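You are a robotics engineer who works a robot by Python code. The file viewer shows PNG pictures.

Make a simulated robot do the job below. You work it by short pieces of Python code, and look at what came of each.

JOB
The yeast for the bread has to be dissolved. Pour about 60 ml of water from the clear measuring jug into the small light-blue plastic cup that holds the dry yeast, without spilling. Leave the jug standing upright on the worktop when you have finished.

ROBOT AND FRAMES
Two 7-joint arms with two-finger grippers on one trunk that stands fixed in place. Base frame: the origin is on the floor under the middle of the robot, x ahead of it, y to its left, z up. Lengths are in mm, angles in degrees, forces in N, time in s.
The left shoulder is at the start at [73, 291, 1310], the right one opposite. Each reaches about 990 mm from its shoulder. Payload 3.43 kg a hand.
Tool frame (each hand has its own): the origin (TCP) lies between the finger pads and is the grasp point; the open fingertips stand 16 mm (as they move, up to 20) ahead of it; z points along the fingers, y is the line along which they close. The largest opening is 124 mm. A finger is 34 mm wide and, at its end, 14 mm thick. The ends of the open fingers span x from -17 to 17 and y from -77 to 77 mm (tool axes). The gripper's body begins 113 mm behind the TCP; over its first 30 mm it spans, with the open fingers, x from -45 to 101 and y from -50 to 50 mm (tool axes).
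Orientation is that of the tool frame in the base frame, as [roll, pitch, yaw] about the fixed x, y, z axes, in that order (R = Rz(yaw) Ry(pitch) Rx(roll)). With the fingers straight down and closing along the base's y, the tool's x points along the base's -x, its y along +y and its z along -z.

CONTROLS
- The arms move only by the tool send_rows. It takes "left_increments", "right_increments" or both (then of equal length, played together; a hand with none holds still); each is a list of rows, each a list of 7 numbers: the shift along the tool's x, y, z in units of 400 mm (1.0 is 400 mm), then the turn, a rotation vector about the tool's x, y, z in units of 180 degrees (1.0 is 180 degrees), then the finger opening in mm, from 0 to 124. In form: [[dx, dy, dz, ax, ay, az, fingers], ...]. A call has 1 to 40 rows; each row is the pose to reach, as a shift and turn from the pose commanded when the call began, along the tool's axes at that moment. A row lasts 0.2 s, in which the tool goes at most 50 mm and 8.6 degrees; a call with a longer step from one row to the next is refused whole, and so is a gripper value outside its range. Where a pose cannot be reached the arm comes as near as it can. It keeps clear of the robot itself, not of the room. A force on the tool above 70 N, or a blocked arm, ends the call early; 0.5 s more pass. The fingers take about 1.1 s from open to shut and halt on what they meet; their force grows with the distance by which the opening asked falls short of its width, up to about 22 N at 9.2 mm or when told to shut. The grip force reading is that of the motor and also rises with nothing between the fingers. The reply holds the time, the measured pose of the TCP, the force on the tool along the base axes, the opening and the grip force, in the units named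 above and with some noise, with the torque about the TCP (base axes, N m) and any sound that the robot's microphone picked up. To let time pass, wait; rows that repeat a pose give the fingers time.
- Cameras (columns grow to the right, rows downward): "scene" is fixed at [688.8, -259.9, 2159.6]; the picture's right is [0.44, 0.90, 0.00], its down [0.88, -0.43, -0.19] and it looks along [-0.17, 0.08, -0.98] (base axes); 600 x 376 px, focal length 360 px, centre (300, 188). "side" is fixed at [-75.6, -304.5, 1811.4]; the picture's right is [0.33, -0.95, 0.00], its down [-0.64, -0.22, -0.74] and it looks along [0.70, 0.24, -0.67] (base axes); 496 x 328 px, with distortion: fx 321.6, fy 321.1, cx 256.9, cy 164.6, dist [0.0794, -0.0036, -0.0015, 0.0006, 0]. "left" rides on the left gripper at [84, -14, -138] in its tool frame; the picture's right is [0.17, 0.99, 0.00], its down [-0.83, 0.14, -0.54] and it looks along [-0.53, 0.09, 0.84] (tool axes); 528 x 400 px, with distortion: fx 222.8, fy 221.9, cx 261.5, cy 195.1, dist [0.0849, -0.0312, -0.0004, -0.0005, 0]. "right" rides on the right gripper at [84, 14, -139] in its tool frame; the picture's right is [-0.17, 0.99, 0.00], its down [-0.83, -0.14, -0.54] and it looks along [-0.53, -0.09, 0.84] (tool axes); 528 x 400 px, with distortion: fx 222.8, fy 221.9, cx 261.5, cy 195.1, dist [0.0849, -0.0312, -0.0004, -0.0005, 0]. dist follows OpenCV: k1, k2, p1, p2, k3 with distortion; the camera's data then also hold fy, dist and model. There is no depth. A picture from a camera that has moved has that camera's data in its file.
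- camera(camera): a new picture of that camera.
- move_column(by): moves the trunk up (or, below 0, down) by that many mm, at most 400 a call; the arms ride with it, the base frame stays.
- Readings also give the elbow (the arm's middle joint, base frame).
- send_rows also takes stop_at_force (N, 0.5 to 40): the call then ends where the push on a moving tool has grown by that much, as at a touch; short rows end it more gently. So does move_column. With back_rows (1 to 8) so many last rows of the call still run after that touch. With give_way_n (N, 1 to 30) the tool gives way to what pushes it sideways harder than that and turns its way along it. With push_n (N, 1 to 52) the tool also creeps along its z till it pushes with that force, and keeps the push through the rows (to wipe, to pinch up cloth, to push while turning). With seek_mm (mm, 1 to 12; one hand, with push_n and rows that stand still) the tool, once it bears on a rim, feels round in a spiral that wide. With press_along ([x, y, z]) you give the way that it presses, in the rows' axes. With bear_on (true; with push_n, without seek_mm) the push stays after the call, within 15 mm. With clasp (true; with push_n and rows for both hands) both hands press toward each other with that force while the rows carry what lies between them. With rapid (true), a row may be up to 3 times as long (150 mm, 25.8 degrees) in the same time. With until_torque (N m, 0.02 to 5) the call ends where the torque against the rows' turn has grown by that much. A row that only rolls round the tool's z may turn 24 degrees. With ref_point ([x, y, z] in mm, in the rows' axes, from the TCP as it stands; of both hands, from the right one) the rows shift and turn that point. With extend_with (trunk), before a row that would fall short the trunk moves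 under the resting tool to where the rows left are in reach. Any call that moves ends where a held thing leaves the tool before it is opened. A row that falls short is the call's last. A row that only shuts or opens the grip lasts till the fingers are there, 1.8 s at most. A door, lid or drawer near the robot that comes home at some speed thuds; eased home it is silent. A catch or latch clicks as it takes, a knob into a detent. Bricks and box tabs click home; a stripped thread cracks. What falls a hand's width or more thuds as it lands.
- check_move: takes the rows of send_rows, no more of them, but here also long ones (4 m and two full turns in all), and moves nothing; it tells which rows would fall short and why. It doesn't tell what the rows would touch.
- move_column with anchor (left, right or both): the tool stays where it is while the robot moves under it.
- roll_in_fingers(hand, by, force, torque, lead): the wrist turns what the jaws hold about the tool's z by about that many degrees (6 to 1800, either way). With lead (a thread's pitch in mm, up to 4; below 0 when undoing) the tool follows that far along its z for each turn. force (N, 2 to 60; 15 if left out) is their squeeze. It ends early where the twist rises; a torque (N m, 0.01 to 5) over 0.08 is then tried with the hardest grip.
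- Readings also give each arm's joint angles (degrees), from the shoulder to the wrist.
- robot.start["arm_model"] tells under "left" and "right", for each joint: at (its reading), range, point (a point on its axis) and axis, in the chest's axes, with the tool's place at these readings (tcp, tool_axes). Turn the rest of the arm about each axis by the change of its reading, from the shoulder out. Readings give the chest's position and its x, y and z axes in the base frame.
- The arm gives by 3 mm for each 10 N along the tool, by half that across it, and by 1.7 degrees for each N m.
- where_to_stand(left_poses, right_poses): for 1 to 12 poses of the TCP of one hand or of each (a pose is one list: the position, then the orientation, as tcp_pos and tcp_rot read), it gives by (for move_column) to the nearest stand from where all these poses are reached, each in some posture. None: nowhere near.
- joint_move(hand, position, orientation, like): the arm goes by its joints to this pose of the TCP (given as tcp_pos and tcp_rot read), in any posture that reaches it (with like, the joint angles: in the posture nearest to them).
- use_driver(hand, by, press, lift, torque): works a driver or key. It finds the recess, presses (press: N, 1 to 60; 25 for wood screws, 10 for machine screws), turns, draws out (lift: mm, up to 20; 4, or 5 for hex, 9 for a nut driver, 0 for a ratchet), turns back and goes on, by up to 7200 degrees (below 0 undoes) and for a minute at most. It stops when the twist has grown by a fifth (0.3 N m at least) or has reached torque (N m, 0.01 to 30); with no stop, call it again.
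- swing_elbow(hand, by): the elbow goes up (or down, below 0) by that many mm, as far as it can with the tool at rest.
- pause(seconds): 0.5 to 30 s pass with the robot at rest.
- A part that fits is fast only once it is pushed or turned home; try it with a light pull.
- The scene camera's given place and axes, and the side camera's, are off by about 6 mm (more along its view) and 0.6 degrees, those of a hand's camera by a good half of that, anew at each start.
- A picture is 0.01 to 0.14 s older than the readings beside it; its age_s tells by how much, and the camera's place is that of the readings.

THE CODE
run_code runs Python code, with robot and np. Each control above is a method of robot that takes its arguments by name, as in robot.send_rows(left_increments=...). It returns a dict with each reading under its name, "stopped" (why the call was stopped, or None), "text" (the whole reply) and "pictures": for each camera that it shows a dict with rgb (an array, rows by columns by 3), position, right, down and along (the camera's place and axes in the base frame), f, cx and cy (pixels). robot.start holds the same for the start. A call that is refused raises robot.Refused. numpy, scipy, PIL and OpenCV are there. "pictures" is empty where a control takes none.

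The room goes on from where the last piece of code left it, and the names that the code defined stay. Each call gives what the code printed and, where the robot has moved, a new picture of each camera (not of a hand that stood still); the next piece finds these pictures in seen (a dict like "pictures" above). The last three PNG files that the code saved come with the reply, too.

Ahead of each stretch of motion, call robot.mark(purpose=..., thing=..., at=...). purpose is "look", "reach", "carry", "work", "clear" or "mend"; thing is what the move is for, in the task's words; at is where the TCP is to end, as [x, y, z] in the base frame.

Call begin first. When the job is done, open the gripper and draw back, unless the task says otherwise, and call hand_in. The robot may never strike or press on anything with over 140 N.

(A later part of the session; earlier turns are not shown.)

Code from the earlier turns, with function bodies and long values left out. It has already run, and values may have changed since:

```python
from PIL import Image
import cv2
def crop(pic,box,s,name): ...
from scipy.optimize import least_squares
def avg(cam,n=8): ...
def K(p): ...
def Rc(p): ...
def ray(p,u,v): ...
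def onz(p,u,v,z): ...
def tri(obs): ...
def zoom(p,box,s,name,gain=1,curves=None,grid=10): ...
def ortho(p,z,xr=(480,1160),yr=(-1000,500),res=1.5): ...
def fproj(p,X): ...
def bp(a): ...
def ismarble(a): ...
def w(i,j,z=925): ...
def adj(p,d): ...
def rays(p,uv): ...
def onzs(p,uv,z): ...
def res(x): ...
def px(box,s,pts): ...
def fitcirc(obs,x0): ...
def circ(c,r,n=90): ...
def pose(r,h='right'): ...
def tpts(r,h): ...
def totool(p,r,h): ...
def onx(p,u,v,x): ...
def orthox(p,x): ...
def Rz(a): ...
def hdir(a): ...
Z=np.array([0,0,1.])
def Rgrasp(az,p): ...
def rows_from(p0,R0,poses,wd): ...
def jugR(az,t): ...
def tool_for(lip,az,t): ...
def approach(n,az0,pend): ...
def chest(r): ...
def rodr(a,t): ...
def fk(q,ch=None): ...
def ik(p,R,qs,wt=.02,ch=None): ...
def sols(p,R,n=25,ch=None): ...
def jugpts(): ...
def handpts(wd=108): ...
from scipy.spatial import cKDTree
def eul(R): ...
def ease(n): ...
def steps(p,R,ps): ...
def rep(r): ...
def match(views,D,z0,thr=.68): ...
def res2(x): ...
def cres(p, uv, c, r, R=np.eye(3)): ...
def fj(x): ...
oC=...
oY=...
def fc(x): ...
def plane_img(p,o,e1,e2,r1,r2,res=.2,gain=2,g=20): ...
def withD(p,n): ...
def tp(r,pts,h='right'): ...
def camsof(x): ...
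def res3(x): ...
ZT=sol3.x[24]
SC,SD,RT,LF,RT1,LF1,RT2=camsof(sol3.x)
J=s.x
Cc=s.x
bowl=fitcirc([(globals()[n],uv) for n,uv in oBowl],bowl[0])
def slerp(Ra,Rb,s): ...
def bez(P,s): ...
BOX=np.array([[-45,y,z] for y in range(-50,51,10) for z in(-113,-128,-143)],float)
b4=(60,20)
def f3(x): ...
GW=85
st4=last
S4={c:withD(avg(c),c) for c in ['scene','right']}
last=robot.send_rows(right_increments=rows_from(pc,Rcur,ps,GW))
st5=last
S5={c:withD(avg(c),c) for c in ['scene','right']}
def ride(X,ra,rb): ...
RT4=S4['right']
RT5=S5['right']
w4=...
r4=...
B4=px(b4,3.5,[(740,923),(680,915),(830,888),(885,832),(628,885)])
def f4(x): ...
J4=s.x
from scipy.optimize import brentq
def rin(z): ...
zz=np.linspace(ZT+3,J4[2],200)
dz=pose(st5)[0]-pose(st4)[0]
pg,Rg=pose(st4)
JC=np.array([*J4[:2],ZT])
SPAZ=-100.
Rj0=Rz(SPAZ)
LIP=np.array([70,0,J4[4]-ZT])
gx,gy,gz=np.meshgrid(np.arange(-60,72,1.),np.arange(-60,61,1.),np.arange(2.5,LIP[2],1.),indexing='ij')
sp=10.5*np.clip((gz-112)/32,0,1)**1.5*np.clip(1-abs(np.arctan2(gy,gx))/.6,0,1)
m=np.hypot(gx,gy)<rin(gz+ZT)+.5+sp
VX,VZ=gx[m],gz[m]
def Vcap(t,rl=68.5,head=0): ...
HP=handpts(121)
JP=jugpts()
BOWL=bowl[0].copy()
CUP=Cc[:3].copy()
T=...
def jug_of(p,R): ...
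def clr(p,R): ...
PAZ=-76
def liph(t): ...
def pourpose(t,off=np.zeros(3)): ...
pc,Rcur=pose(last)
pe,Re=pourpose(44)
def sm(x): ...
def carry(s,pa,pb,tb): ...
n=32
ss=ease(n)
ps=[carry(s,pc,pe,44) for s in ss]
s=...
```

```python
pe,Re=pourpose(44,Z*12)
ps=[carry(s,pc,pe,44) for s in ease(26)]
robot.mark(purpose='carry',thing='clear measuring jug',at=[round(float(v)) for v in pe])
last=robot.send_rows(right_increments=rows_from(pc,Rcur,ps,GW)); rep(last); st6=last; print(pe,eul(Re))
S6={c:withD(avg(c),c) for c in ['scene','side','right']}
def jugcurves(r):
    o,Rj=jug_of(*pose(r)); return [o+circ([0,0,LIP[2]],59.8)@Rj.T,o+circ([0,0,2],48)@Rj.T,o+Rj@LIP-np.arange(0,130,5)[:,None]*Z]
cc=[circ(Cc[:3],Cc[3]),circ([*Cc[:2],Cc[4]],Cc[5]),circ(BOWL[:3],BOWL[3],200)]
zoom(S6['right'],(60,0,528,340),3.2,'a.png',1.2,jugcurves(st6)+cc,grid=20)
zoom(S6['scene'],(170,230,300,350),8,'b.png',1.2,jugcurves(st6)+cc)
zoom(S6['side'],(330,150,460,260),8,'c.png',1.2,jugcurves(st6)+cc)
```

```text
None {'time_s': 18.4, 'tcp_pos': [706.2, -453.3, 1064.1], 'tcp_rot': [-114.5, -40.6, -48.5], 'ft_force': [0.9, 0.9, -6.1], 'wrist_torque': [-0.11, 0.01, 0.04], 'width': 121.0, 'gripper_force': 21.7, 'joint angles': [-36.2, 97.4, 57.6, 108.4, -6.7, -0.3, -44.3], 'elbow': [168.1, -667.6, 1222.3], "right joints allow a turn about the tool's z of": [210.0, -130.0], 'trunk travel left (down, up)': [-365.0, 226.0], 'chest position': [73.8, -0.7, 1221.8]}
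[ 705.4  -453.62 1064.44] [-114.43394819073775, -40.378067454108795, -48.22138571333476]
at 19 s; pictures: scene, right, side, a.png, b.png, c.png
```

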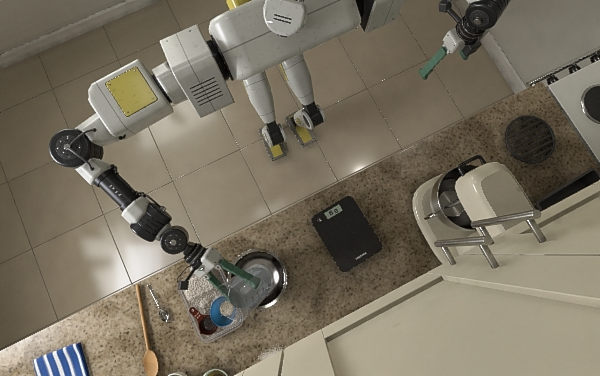

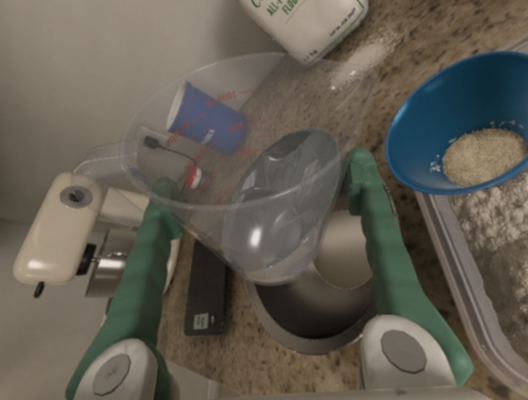

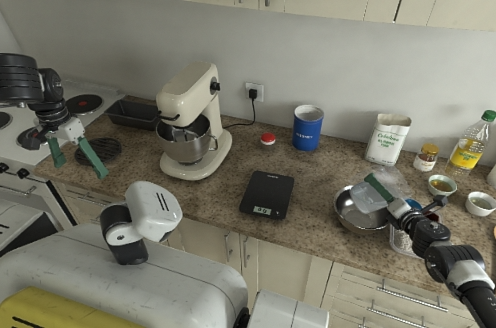

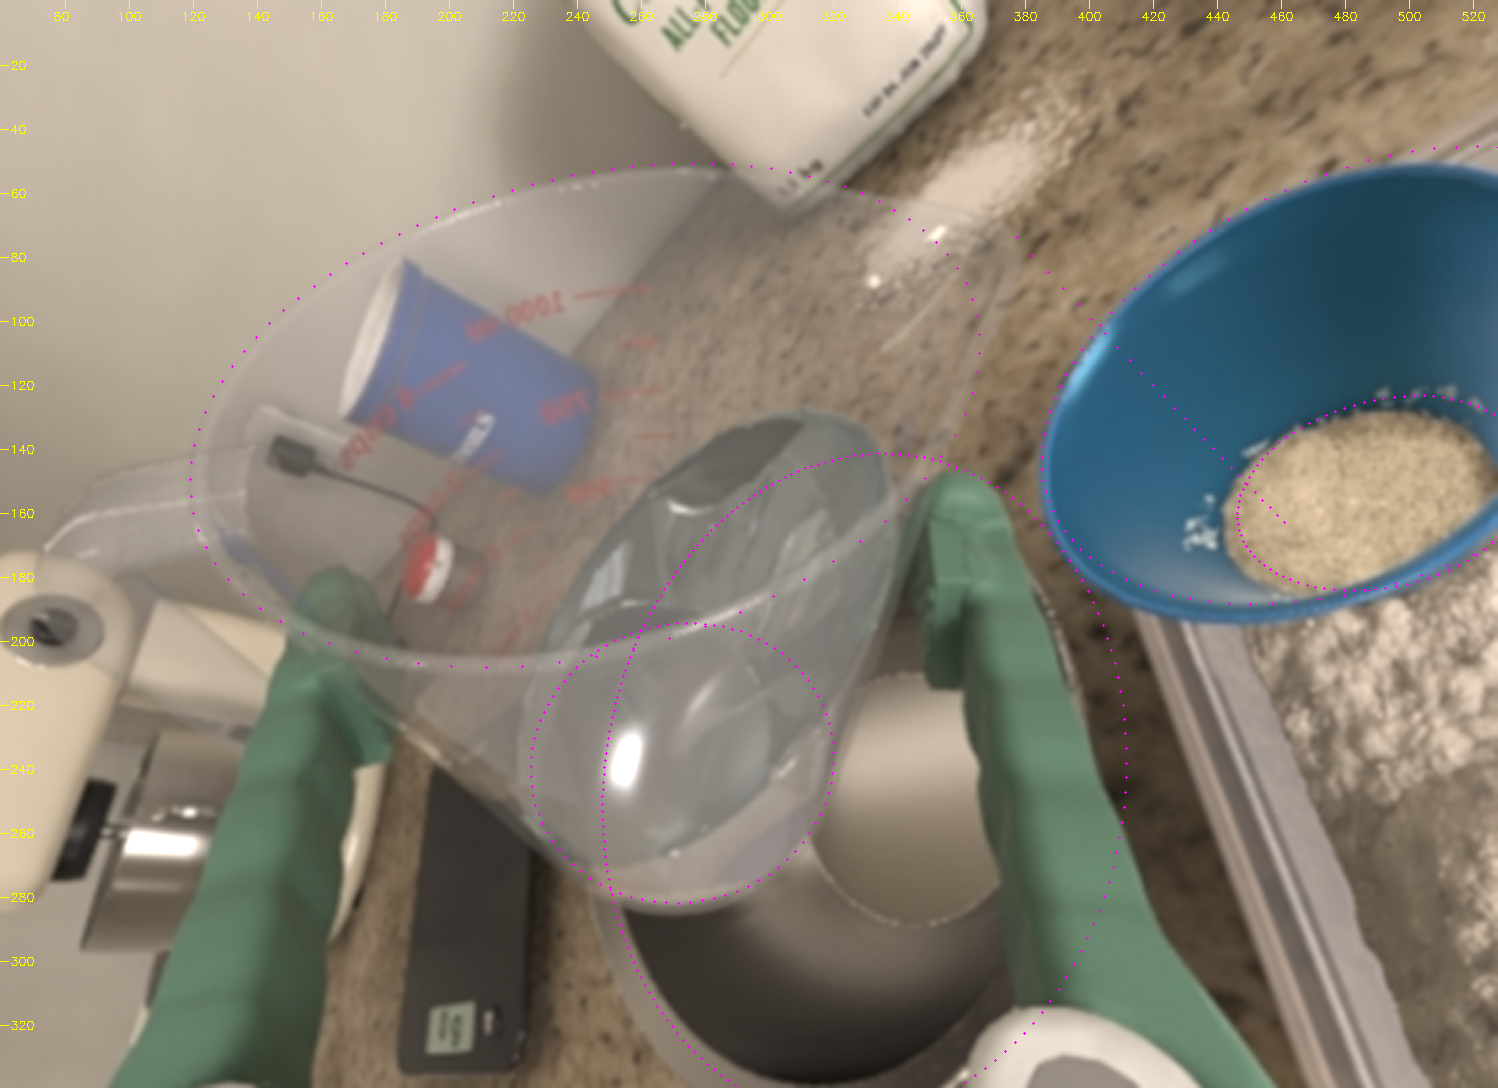

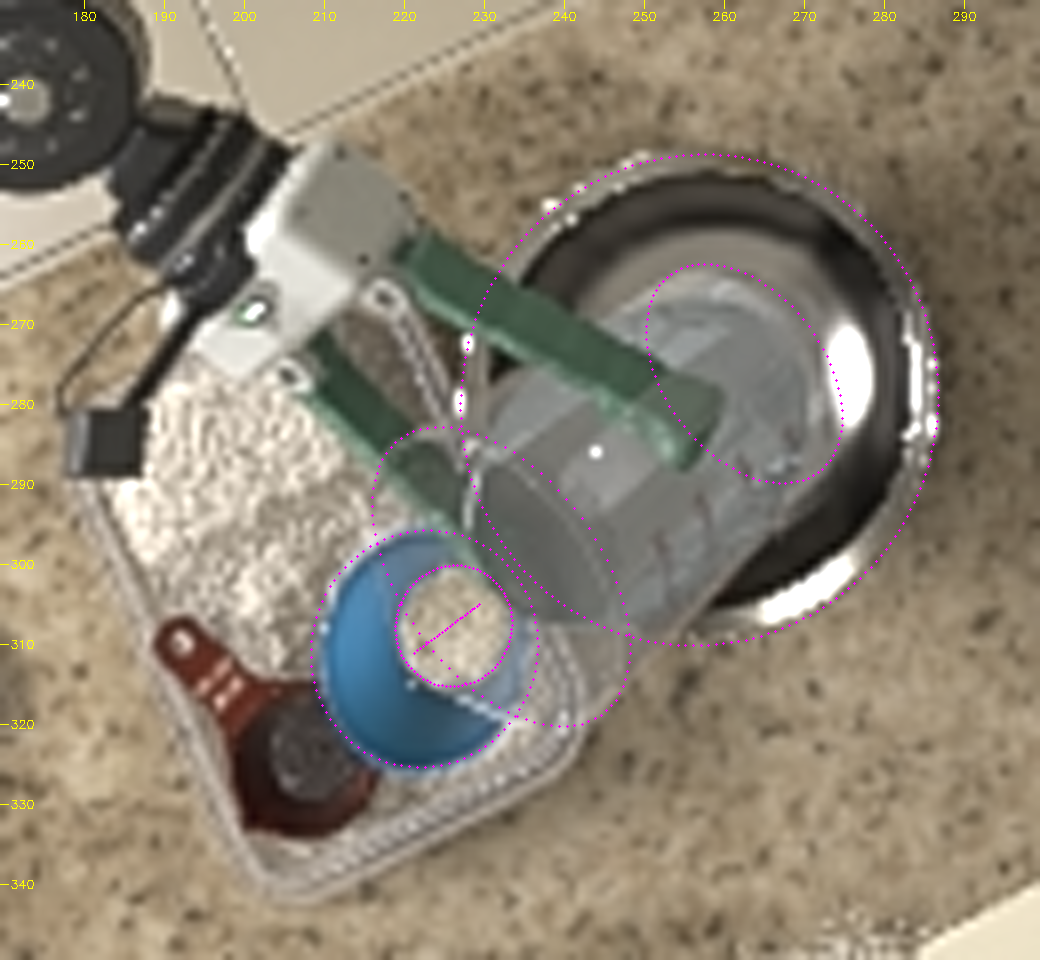

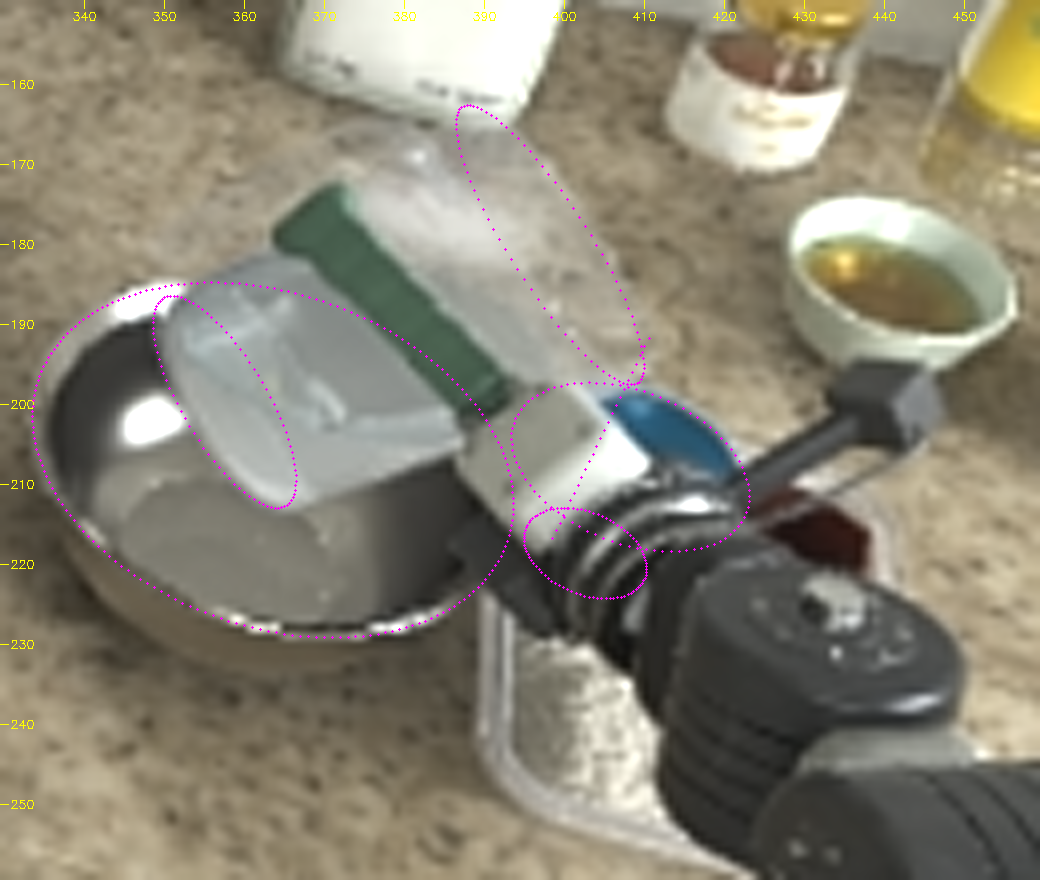

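```python
RT6=S6['right']
zoom(RT6,(370,35,528,205),7,'a.png',1.0)
b6=(60,0)
rim6=px(b6,3.2,[(1042,470),(1075,360),(1150,272),(1250,205),(1340,173),(1420,163),(1490,174),(1065,550),(1130,606),(1230,625),(1350,606),(1450,567),(1495,540)])
y6=px(b6,3.2,[(1222,520),(1245,470),(1300,432),(1390,409),(1450,418),(1490,460),(1235,562),(1275,588)])
def ell(c,a,b,ph,n=720):
    t=np.linspace(0,2*np.pi,n,endpoint=False); return np.array(c)+np.c_[a*np.cos(t),b*np.sin(t),0*t]@Rz(ph).T
def eres(p,uv,E):
    C=fproj(p,E); n=len(C); d=np.linalg.norm(C[None]-uv[:,None],axis=2); i=d.argmin(1)
    t=C[(i+1)%n]-C[i-1]; t/=np.linalg.norm(t,axis=1)[:,None]; e=uv-C[i]; return t[:,0]*e[:,1]-t[:,1]*e[:,0]
def fe(x):
    g=globals(); E1=ell(x[:3],x[3],x[4],x[5]); E2=ell([x[0]+x[8],x[1]+x[9],x[6]],x[3]*x[7],x[4]*x[7],x[5])
    return np.concatenate([eres(g[n],uv,E1) for n,uv in oC+[('RT6',rim6)]]+[eres(g[n],uv,E2) for n,uv in oY+[('RT6',y6)]]+[x[8:]*.7])
s=least_squares(fe,[*Cc[:3],46,42,0,Cc[4],.54,0,0],loss='soft_l1',f_scale=.5,x_scale=[1,1,1,1,1,10,1,.02,1,1]);print(s.x,np.abs(s.fun).mean(),s.fun);CE=s.x
cc=[ell(CE[:3],*CE[3:6],120),ell([CE[0]+CE[8],CE[1]+CE[9],CE[6]],CE[3]*CE[7],CE[4]*CE[7],CE[5],90)]
def cupin(z,n=120,wall=2.2):
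    f=(z-CE[6])/(CE[2]-CE[6]); a=CE[3]*CE[7]*(1-f)+(CE[3]-wall)*f; b=CE[4]*CE[7]*(1-f)+(CE[4]-wall)*f
    return ell([CE[0]+CE[8]*(1-f),CE[1]+CE[9]*(1-f),z],a,b,CE[5],n),np.pi*a*b
def cupvol(z): zz=np.linspace(CE[6],z,60); return np.trapezoid([cupin(v,4)[1] for v in zz],zz)/1000
def cuplev(v): return brentq(lambda z:cupvol(z)-v,CE[6]-5,CE[2]+10)
print([(v,round(cuplev(v),1)) for v in(20,40,50,60,70,80)],cupvol(CE[2]))
zoom(RT6,(370,35,528,205),7,'b.png',1.0,cc+[cupin(cuplev(v))[0] for v in(30,60)])
out=[ell([*CE[:2],z],CE[3]*k+2*(1-f),CE[4]*k+2*(1-f),CE[5],150) for z in np.arange(CE[6]-6,CE[2],12) for f in[(z-CE[6])/(CE[2]-CE[6])] for k in[CE[7]*(1-f)+f]]
zoom(RT1,(230,215,300,285),12,'c.png',1.3,out); zoom(SD,(385,185,435,235),16.8,'d.png',1.3,out)
Image.fromarray(np.hstack([np.array(Image.open(f)) for f in('c.png','d.png')])).save('c.png')
import os; os.remove('d.png')
```

```text
[ 739.45 -547.5   983.48   45.52   41.96  -22.17  927.87    0.53   -0.27    1.19] 0.7213328247903299 [-0.44  0.49  0.06  1.73  0.12  1.28 -0.39  1.51  0.04  0.65  0.84  0.39  0.38  0.27  1.64 -1.29  0.39 -0.15  0.88 -0.61  0.86 -0.61  1.67 -1.34
  0.38  0.64  0.67 -1.17 -0.31  0.46  1.23  1.2   1.53  0.61 -0.64 -1.43 -0.24  0.03  0.88  0.04 -0.86 -0.11  0.25  0.2  -0.79 -1.94 -3.96  0.05
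  1.93  1.46 -0.06 -0.2  -0.24  0.51  0.19 -1.08  1.27 -0.31  0.82  1.14 -0.55  0.16  1.11 -0.49 -0.15  0.25  0.57 -0.02 -0.08  0.79 -0.07 -1.76
 -1.62 -0.22  0.14  0.63 -0.51 -0.19  0.83]
[(20, 938.2), (40, 946.3), (50, 949.9), (60, 953.2), (70, 956.3), (80, 959.2)] 187.51191312933358
at 19 s; pictures: a.png, b.png, c.png
```

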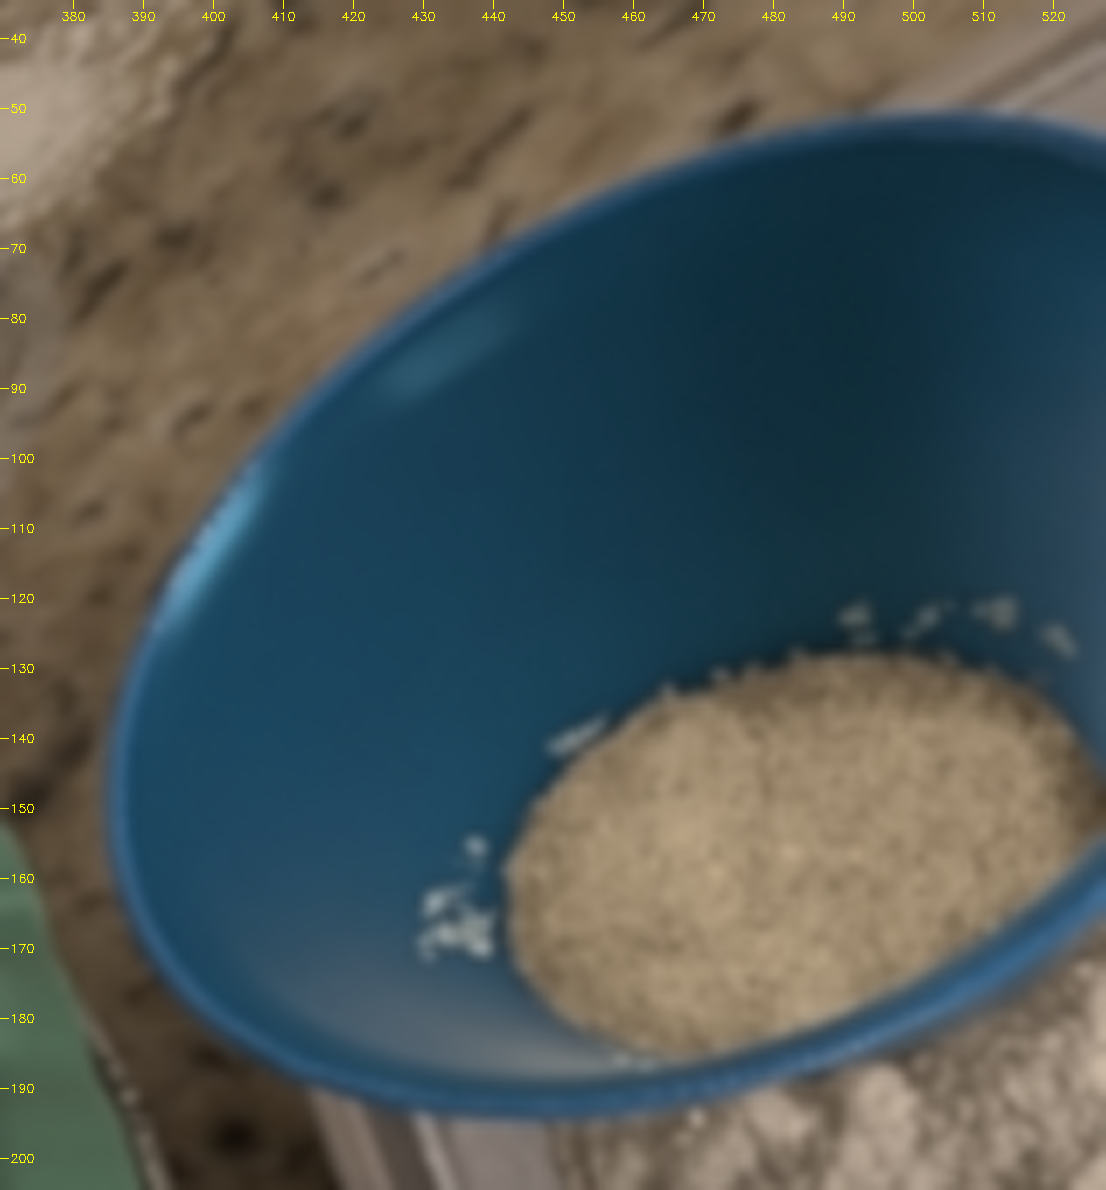

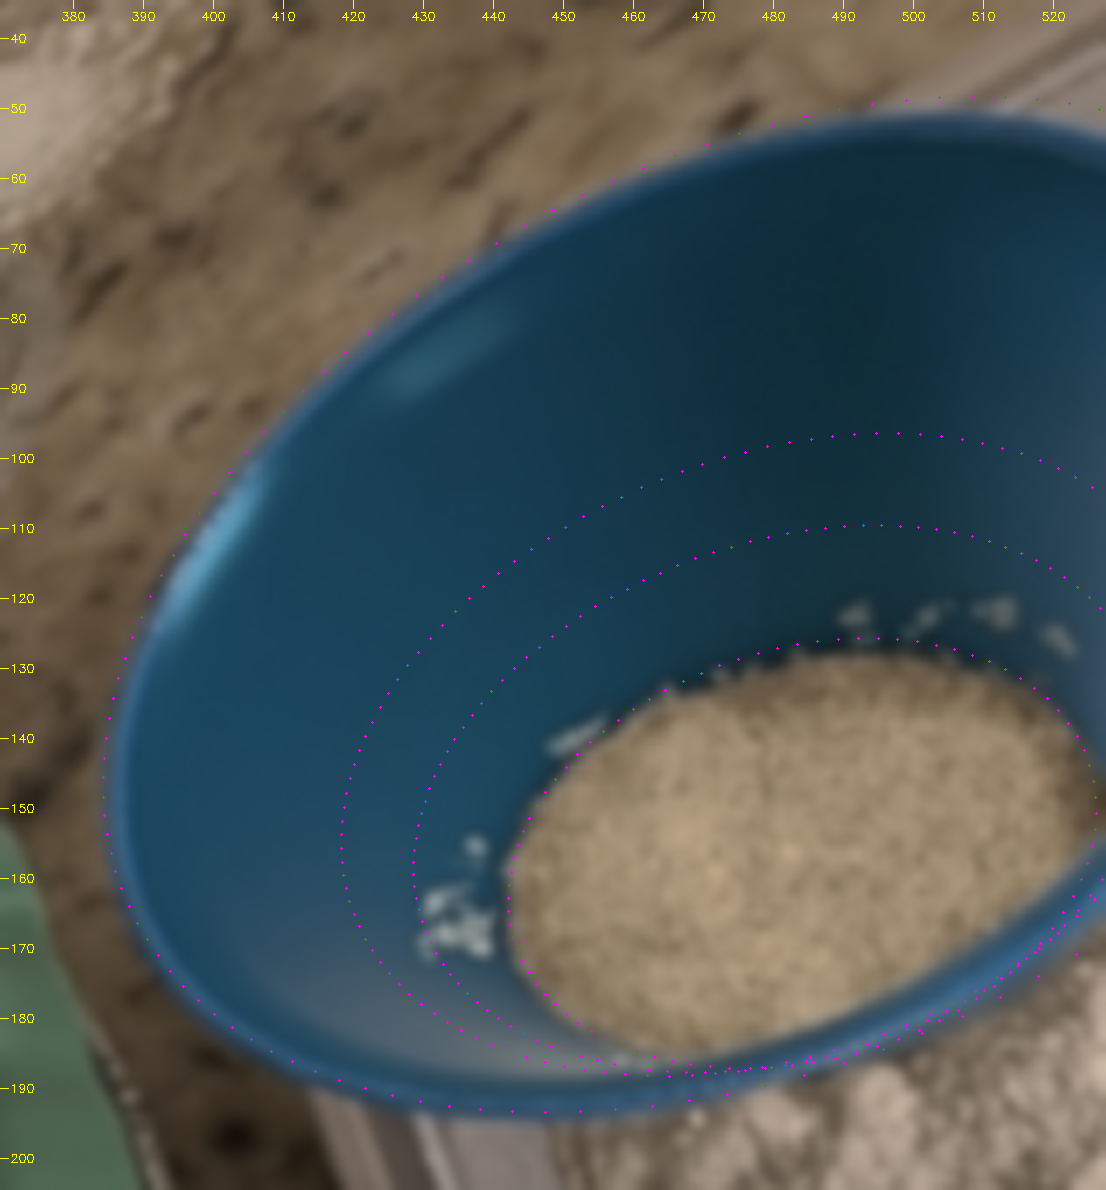

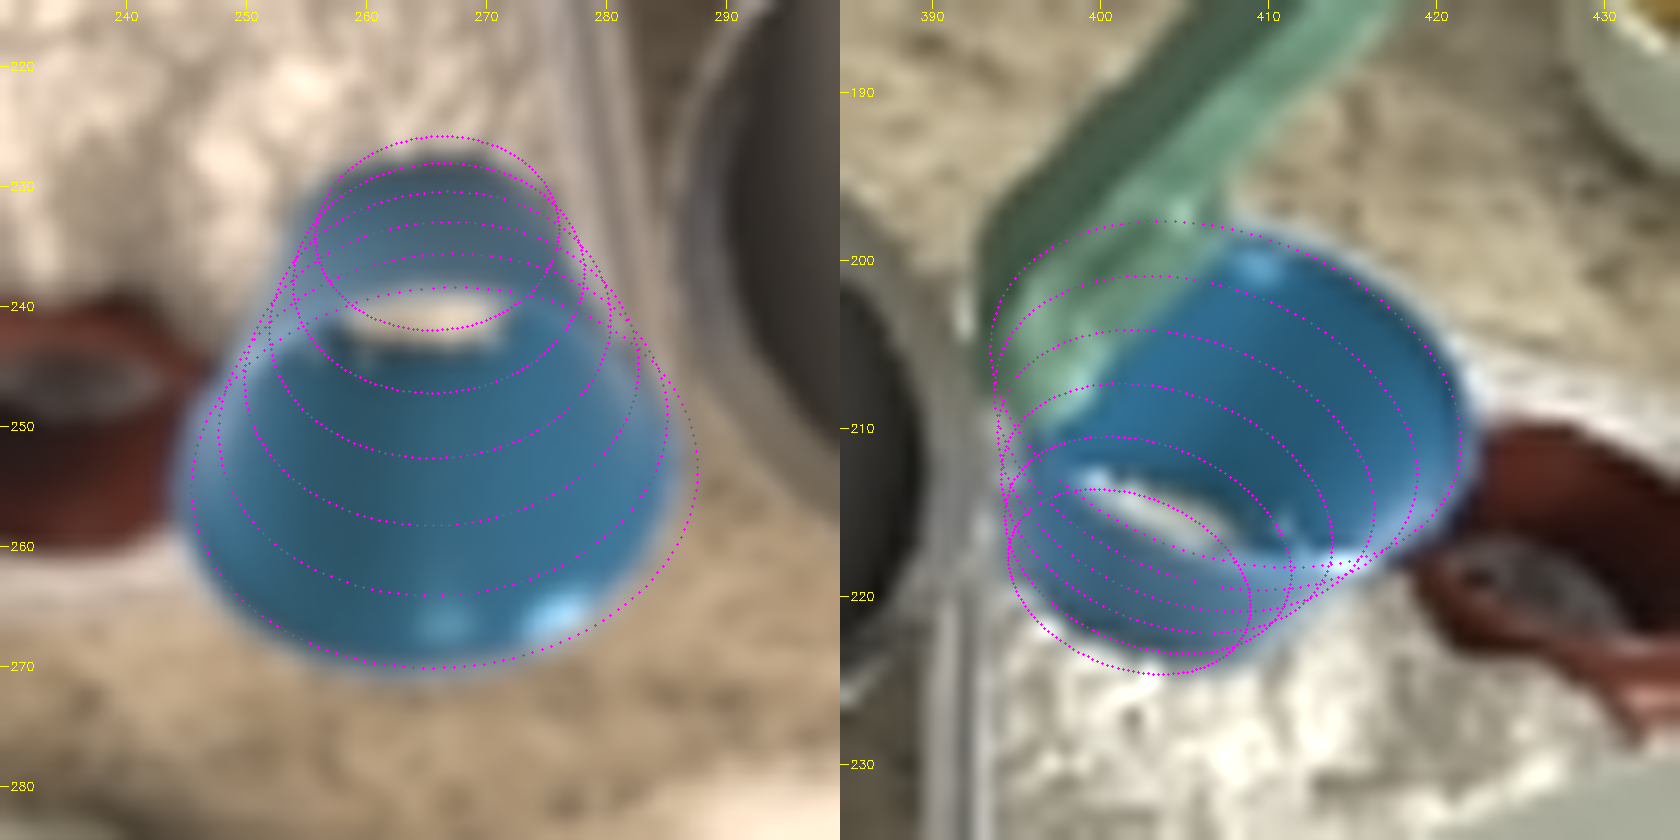

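```python
r=robot.pause(seconds=2); F0=r['right_mean force'] if 'right_mean force' in r else None; rep(r)
OFF=Z*5+np.array([-2,1,0])
pc,Rcur=pourpose(44,Z*12)   # commanded pose
ps=[pourpose(44+6*s,Z*12+(OFF-Z*12)*s) for s in ease(8)]
robot.mark(purpose='work',thing='pour water from the jug into the light-blue cup',at=[round(float(v)) for v in ps[-1][0]])
last=robot.send_rows(right_increments=rows_from(pc,Rcur,ps,GW)); rep(last); st7=last; TH=50.
def state(r):
    o,Rj=jug_of(*pose(r)); return round(np.degrees(np.arccos(Rj[2,2])),2),(o+Rj@LIP).round(1)
print(state(last),state(st6))
S7={c:withD(avg(c,5),c) for c in ['scene','right']}
zoom(S7['right'],(200,10,528,290),4,'a.png',1.5,jugcurves(st7),grid=20)
zoom(S7['scene'],(190,260,290,350),10,'b.png',1.2)
```

```text
None {'time_s': 21.2, 'tcp_pos': [706.1, -453.1, 1063.6], 'tcp_rot': [-114.5, -40.6, -48.5], 'ft_force': [-0.2, 1.0, -5.3], 'mean force': [0.01, -0.04, -5.87], 'wrist_torque': [-0.1, -0.04, 0.04], 'width': 121.0, 'gripper_force': 21.5, 'joint angles': [-36.2, 97.4, 57.6, 108.4, -6.6, -0.3, -44.3], 'elbow': [168.1, -667.6, 1222.3], 'trunk travel left (down, up)': [-365.0, 226.0], 'chest position': [73.8, -0.6, 1221.8]}
None {'time_s': 23.7, 'tcp_pos': [703.2, -451.8, 1057.8], 'tcp_rot': [-110.9, -35.0, -50.5], 'ft_force': [0.1, -0.3, -6.3], 'wrist_torque': [-0.14, 0.05, 0.01], 'width': 121.0, 'gripper_force': 21.6, 'joint angles': [-37.6, 97.2, 56.7, 107.3, -3.4, 2.8, -39.6], 'elbow': [169.7, -671.0, 1219.3], "right joints allow a turn about the tool's z of": [210.0, -130.0], 'trunk travel left (down, up)': [-365.0, 226.0], 'chest position': [73.8, -0.6, 1221.8]}
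(np.float64(50.06), array([ 735.2, -532.4, 1039.7])) (np.float64(43.78), array([ 738.3, -535.5, 1055.5]))
at 24 s; pictures: scene, right, side, a.png, b.png
```

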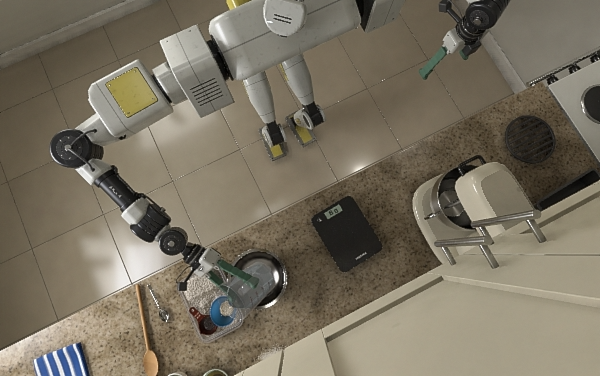

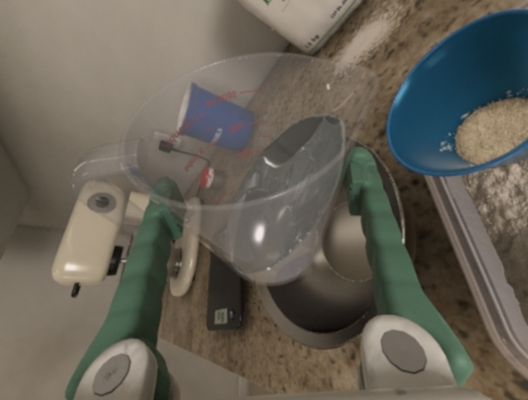

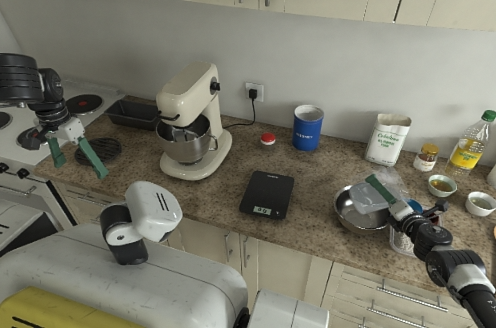

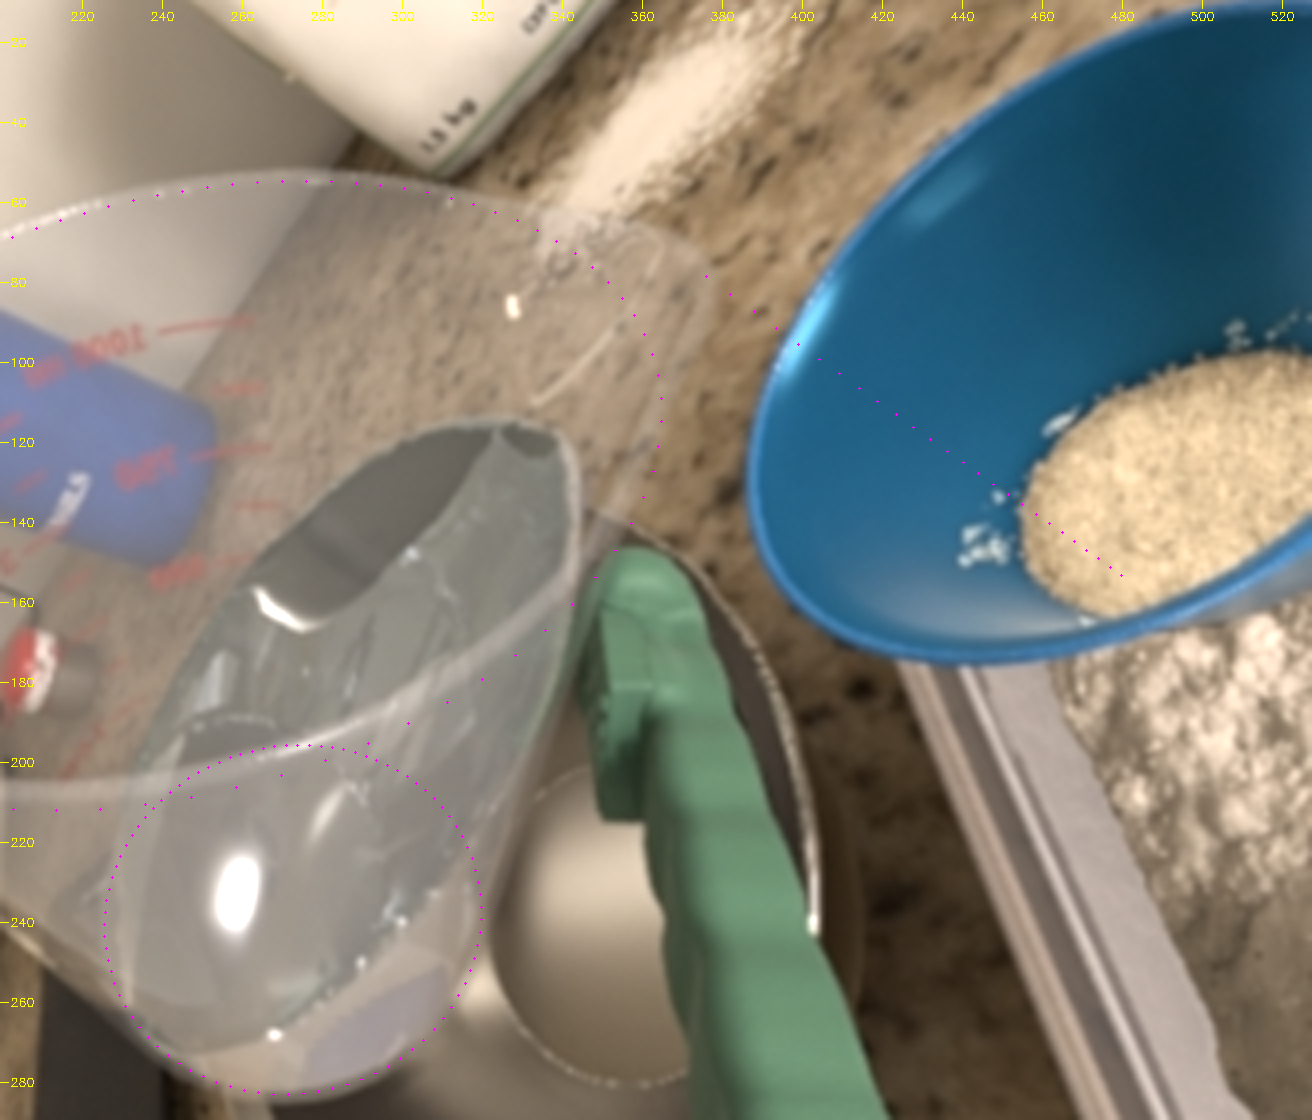

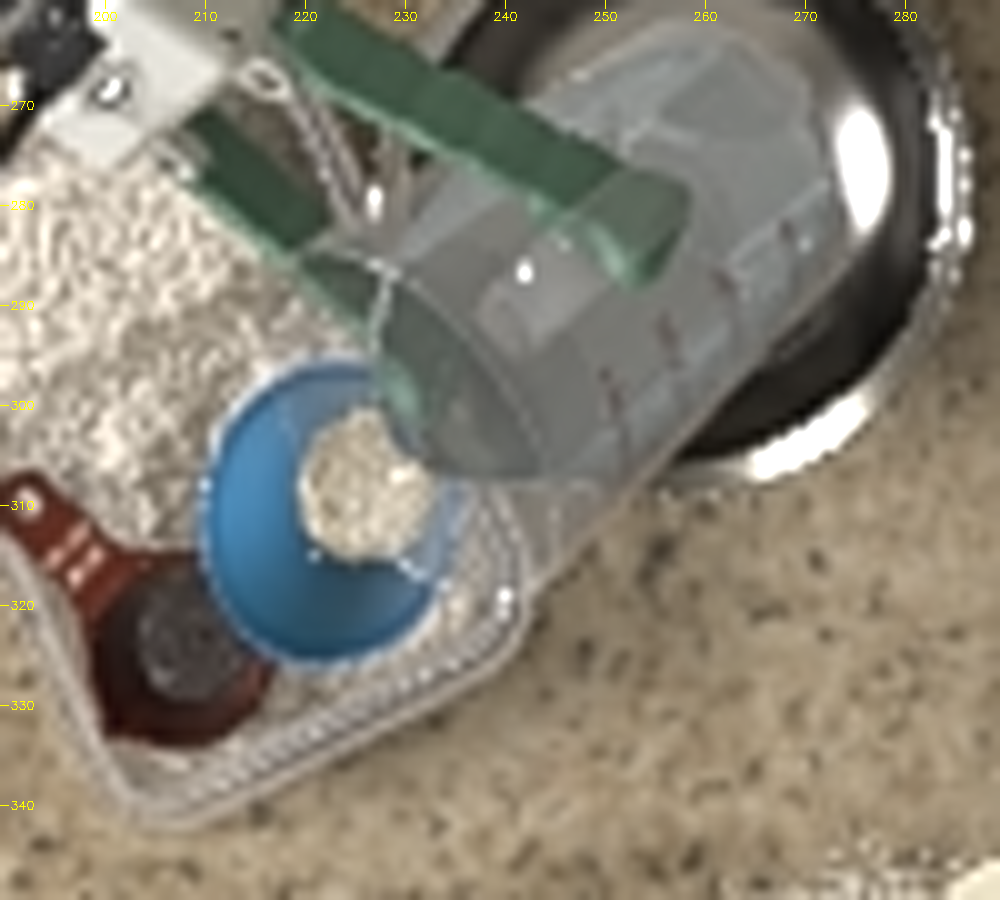

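```python
def injug(p,o,Rj):
    q=dict(p); q['position']=Rj.T@(p['position']-o)
    for k in ['right','down','along']: q[k]=Rj.T@p[k]
    return q
CJ=injug(RT4,JC,Rj0)   # hand camera in the jug's frame
def jugpic(p):
    q=dict(CJ); q['rgb']=p['rgb']; q['rgbf']=p.get('rgbf',p['rgb']); return q
def wline(h0,tx,ty,n=720):
    a=np.linspace(0,2*np.pi,n,endpoint=False); k=(rin(ZT+100)-rin(ZT))/100; r0=rin(ZT)
    sl=np.tan(np.radians(tx))*np.cos(a)+np.tan(np.radians(ty))*np.sin(a)
    h=(h0+r0*sl)/(1-k*sl); r=r0+k*h; return np.c_[r*np.cos(a),r*np.sin(a),h]
mc=np.hypot(gx,gy)<rin(gz+ZT)+.5; CX,CY,CZ=gx[mc],gy[mc],gz[mc]
def wvol(h0,tx,ty=0): return np.clip(h0+np.tan(np.radians(tx))*CX+np.tan(np.radians(ty))*CY-CZ+.5,0,1).sum()/1000
w7=px((200,10),4,[(510,421),(555,435),(570,490),(568,550),(420,436),(330,500),(250,575),(175,685),(545,700),(480,835),(380,955),(300,1020),(130,830)])
w6=px((60,0),3.2,[(820,410),(880,440),(892,480),(720,440),(640,510),(560,610),(520,740),(870,620),(780,770),(690,850)])
for wv,t in((w6,43.8),(w7,50)):
    s=least_squares(lambda x:np.r_[eres(CJ,wv,wline(*x)),(x[1]-t)*2,x[2]*.5],[55,t,0],loss='soft_l1'); h0,tx,ty=s.x
    print(s.x,np.abs(s.fun).mean(),wvol(*s.x),'top h',wline(*s.x)[:,2].max(),'below lip',(LIP[2]-h0-68.5*np.tan(np.radians(tx)))*np.cos(np.radians(tx)))
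zoom(jugpic(S7['right']),(100,30,400,300),4,'a.png',1.5,[wline(*s.x,120),circ([0,0,LIP[2]],59.8),LIP[None]],grid=20)
```

```text
[55.46 43.61 -0.63] 0.9933221086305738 421.75546442134817 top h 107.60268405783162 below lip 16.864201548712725
[53.3  49.91 -0.37] 0.9225462062411637 412.1453854661052 top h 119.38630308389999 below lip 6.009323335269125
at 24 s; pictures: a.png
```

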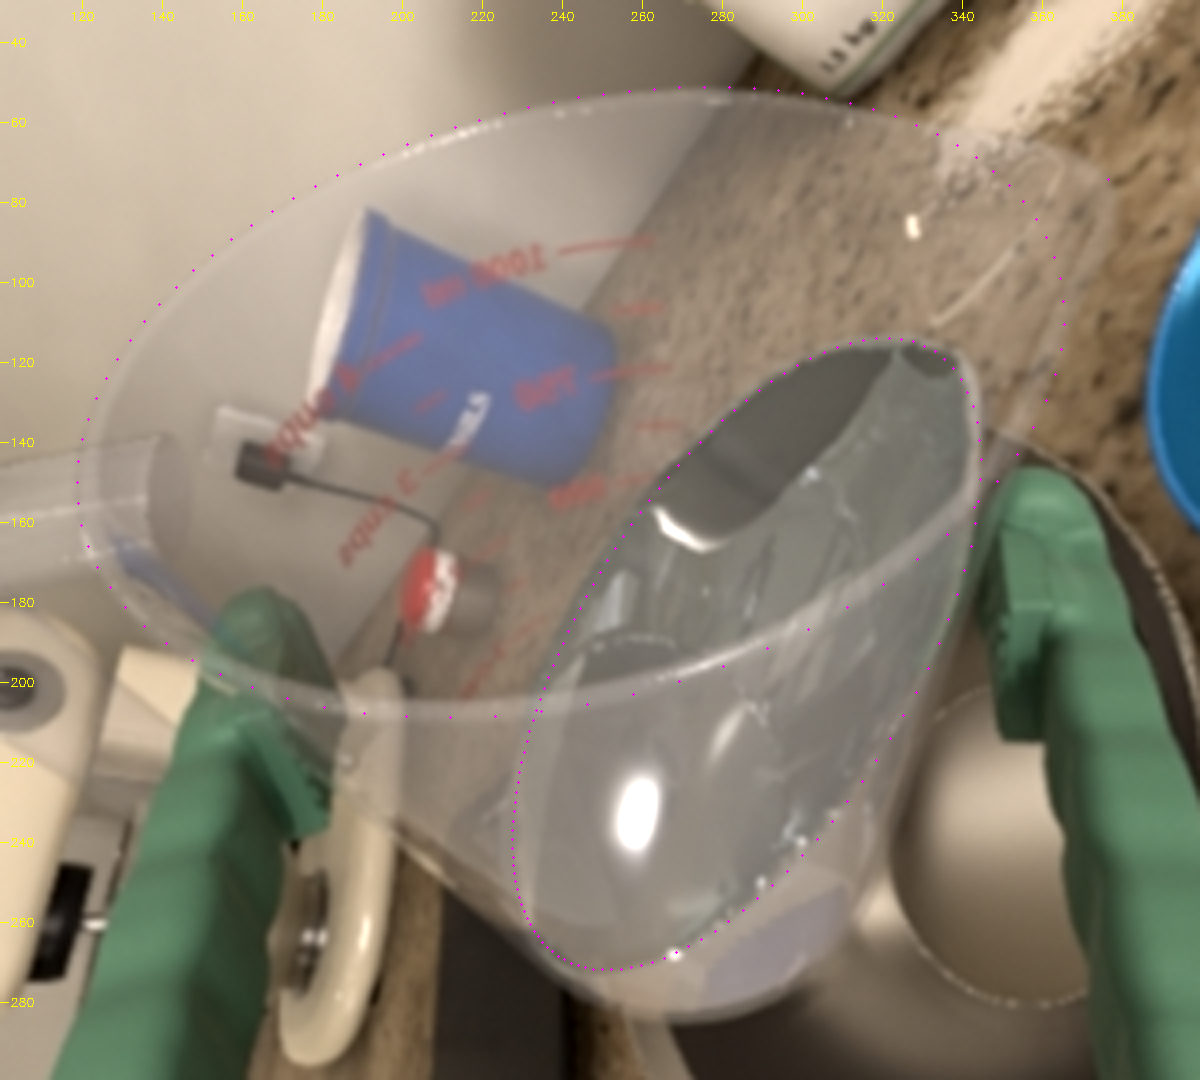

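```python
import time
def tilt_to(t,n,off=None):
    global TH,OFF,last
    off=OFF if off is None else off
    pc,Rcur=pourpose(TH,OFF); ps=[pourpose(TH+(t-TH)*s,OFF+(off-OFF)*s) for s in ease(n)]
    robot.mark(purpose='work',thing='pour water from the jug into the light-blue cup',at=[round(float(v)) for v in ps[-1][0]])
    last=robot.send_rows(right_increments=rows_from(pc,Rcur,ps,GW)); TH=t; OFF=off
    print(last['time_s'],last['stopped'],state(last),last['right_ft_force'],{k:v for k,v in last.items() if 'sound' in k or 'heard' in k}); return last
def snap(): return withD(robot.camera(camera='right')['pictures']['right'],'right')
def sheet(fr,name,box=(300,0,528,190),s=2.2,nc=3):
    ims=[cv2.resize(f['rgb'][box[1]:box[3],box[0]:box[2]],None,fx=s,fy=s,interpolation=cv2.INTER_CUBIC) for f in fr]
    while len(ims)%nc: ims.append(ims[0]*0)
    Image.fromarray(np.clip(np.vstack([np.hstack(ims[i:i+nc]) for i in range(0,len(ims),nc)])*1.3,0,255).astype(np.uint8)).save(name)
r=tilt_to(54.8,8,np.array([-1,-2,4.])); print(r['pictures'].keys())
fr=[];t0=time.time()
for i in range(3): fr.append(snap()); time.sleep(.25)
print(time.time()-t0); sheet(fr,'a.png')
```

```text
26.4 None (np.float64(54.63), array([ 737.2, -535.9, 1036.7])) [1.2, 0.8, -5.9] {}
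dict_keys([])
58.552287578582764
at 29 s; pictures: scene, right, side, a.png
```

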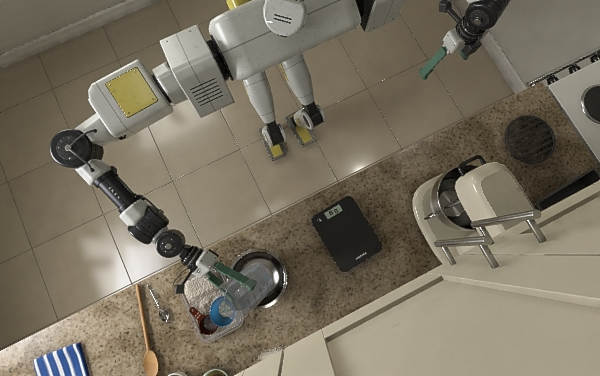

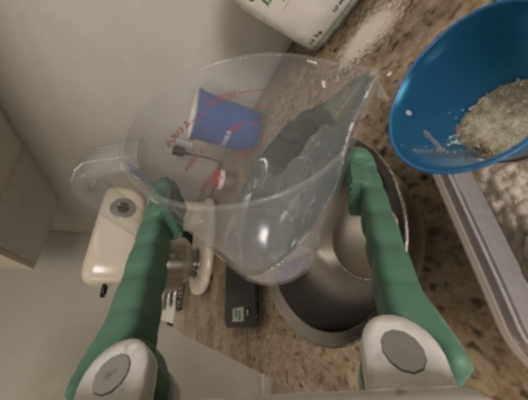

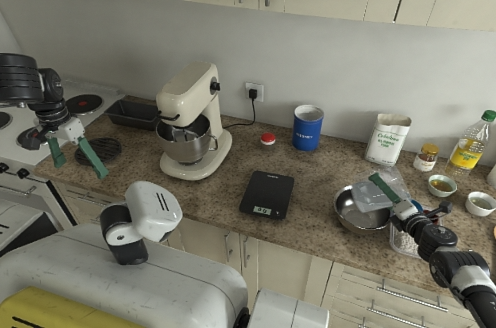

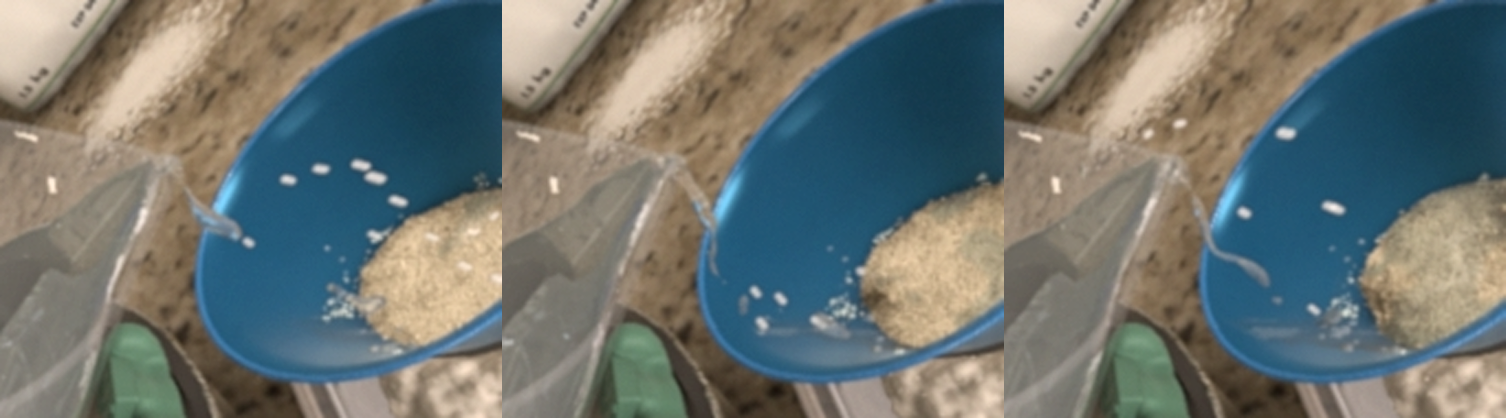

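```python
S8={c:withD(seen[c],c) for c in seen}; st8=last
r=tilt_to(55.5,3,np.array([-1,-2,4.])+8*hdir(PAZ))
```

```text
31.0 None (np.float64(55.28), array([ 737.6, -543.7, 1037.1])) [-0.4, -0.6, -5.7] {}
at 31 s; pictures: scene, right, side
```

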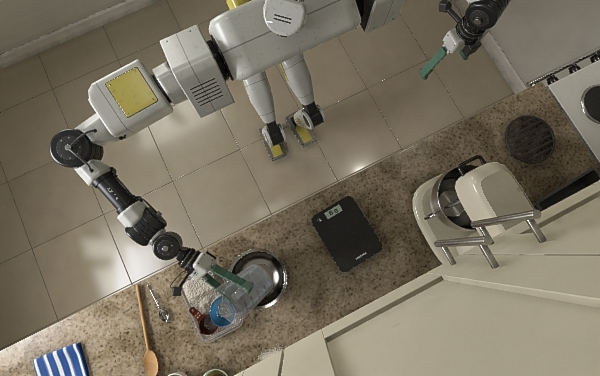

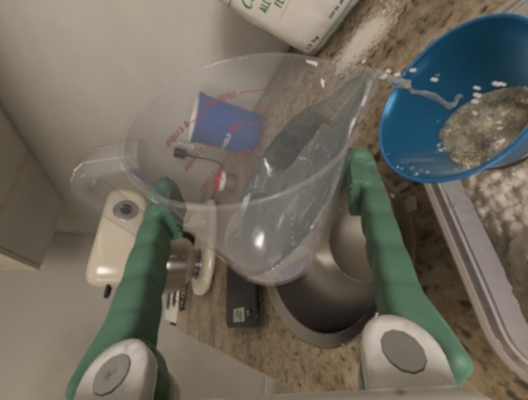

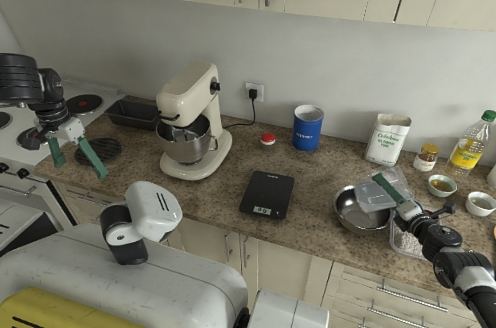

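```python
S9={c:withD(seen[c],c) for c in seen}; st9=last
def cupcv(vs=(20,40,60)): return [ell(CE[:3],*CE[3:6],120)]+[cupin(cuplev(v))[0] for v in (0.01,)+tuple(vs)]
CV=cupcv()
zoom(S9['right'],(340,0,528,200),5.5,'a.png',1.2,CV)
zoom(S9['scene'],(195,280,255,340),14,'b.png',1.2)
zoom(S8['right'],(340,0,528,200),5.5,'c.png',1.2,CV)
```

```text
at 31 s; pictures: a.png, b.png, c.png
```

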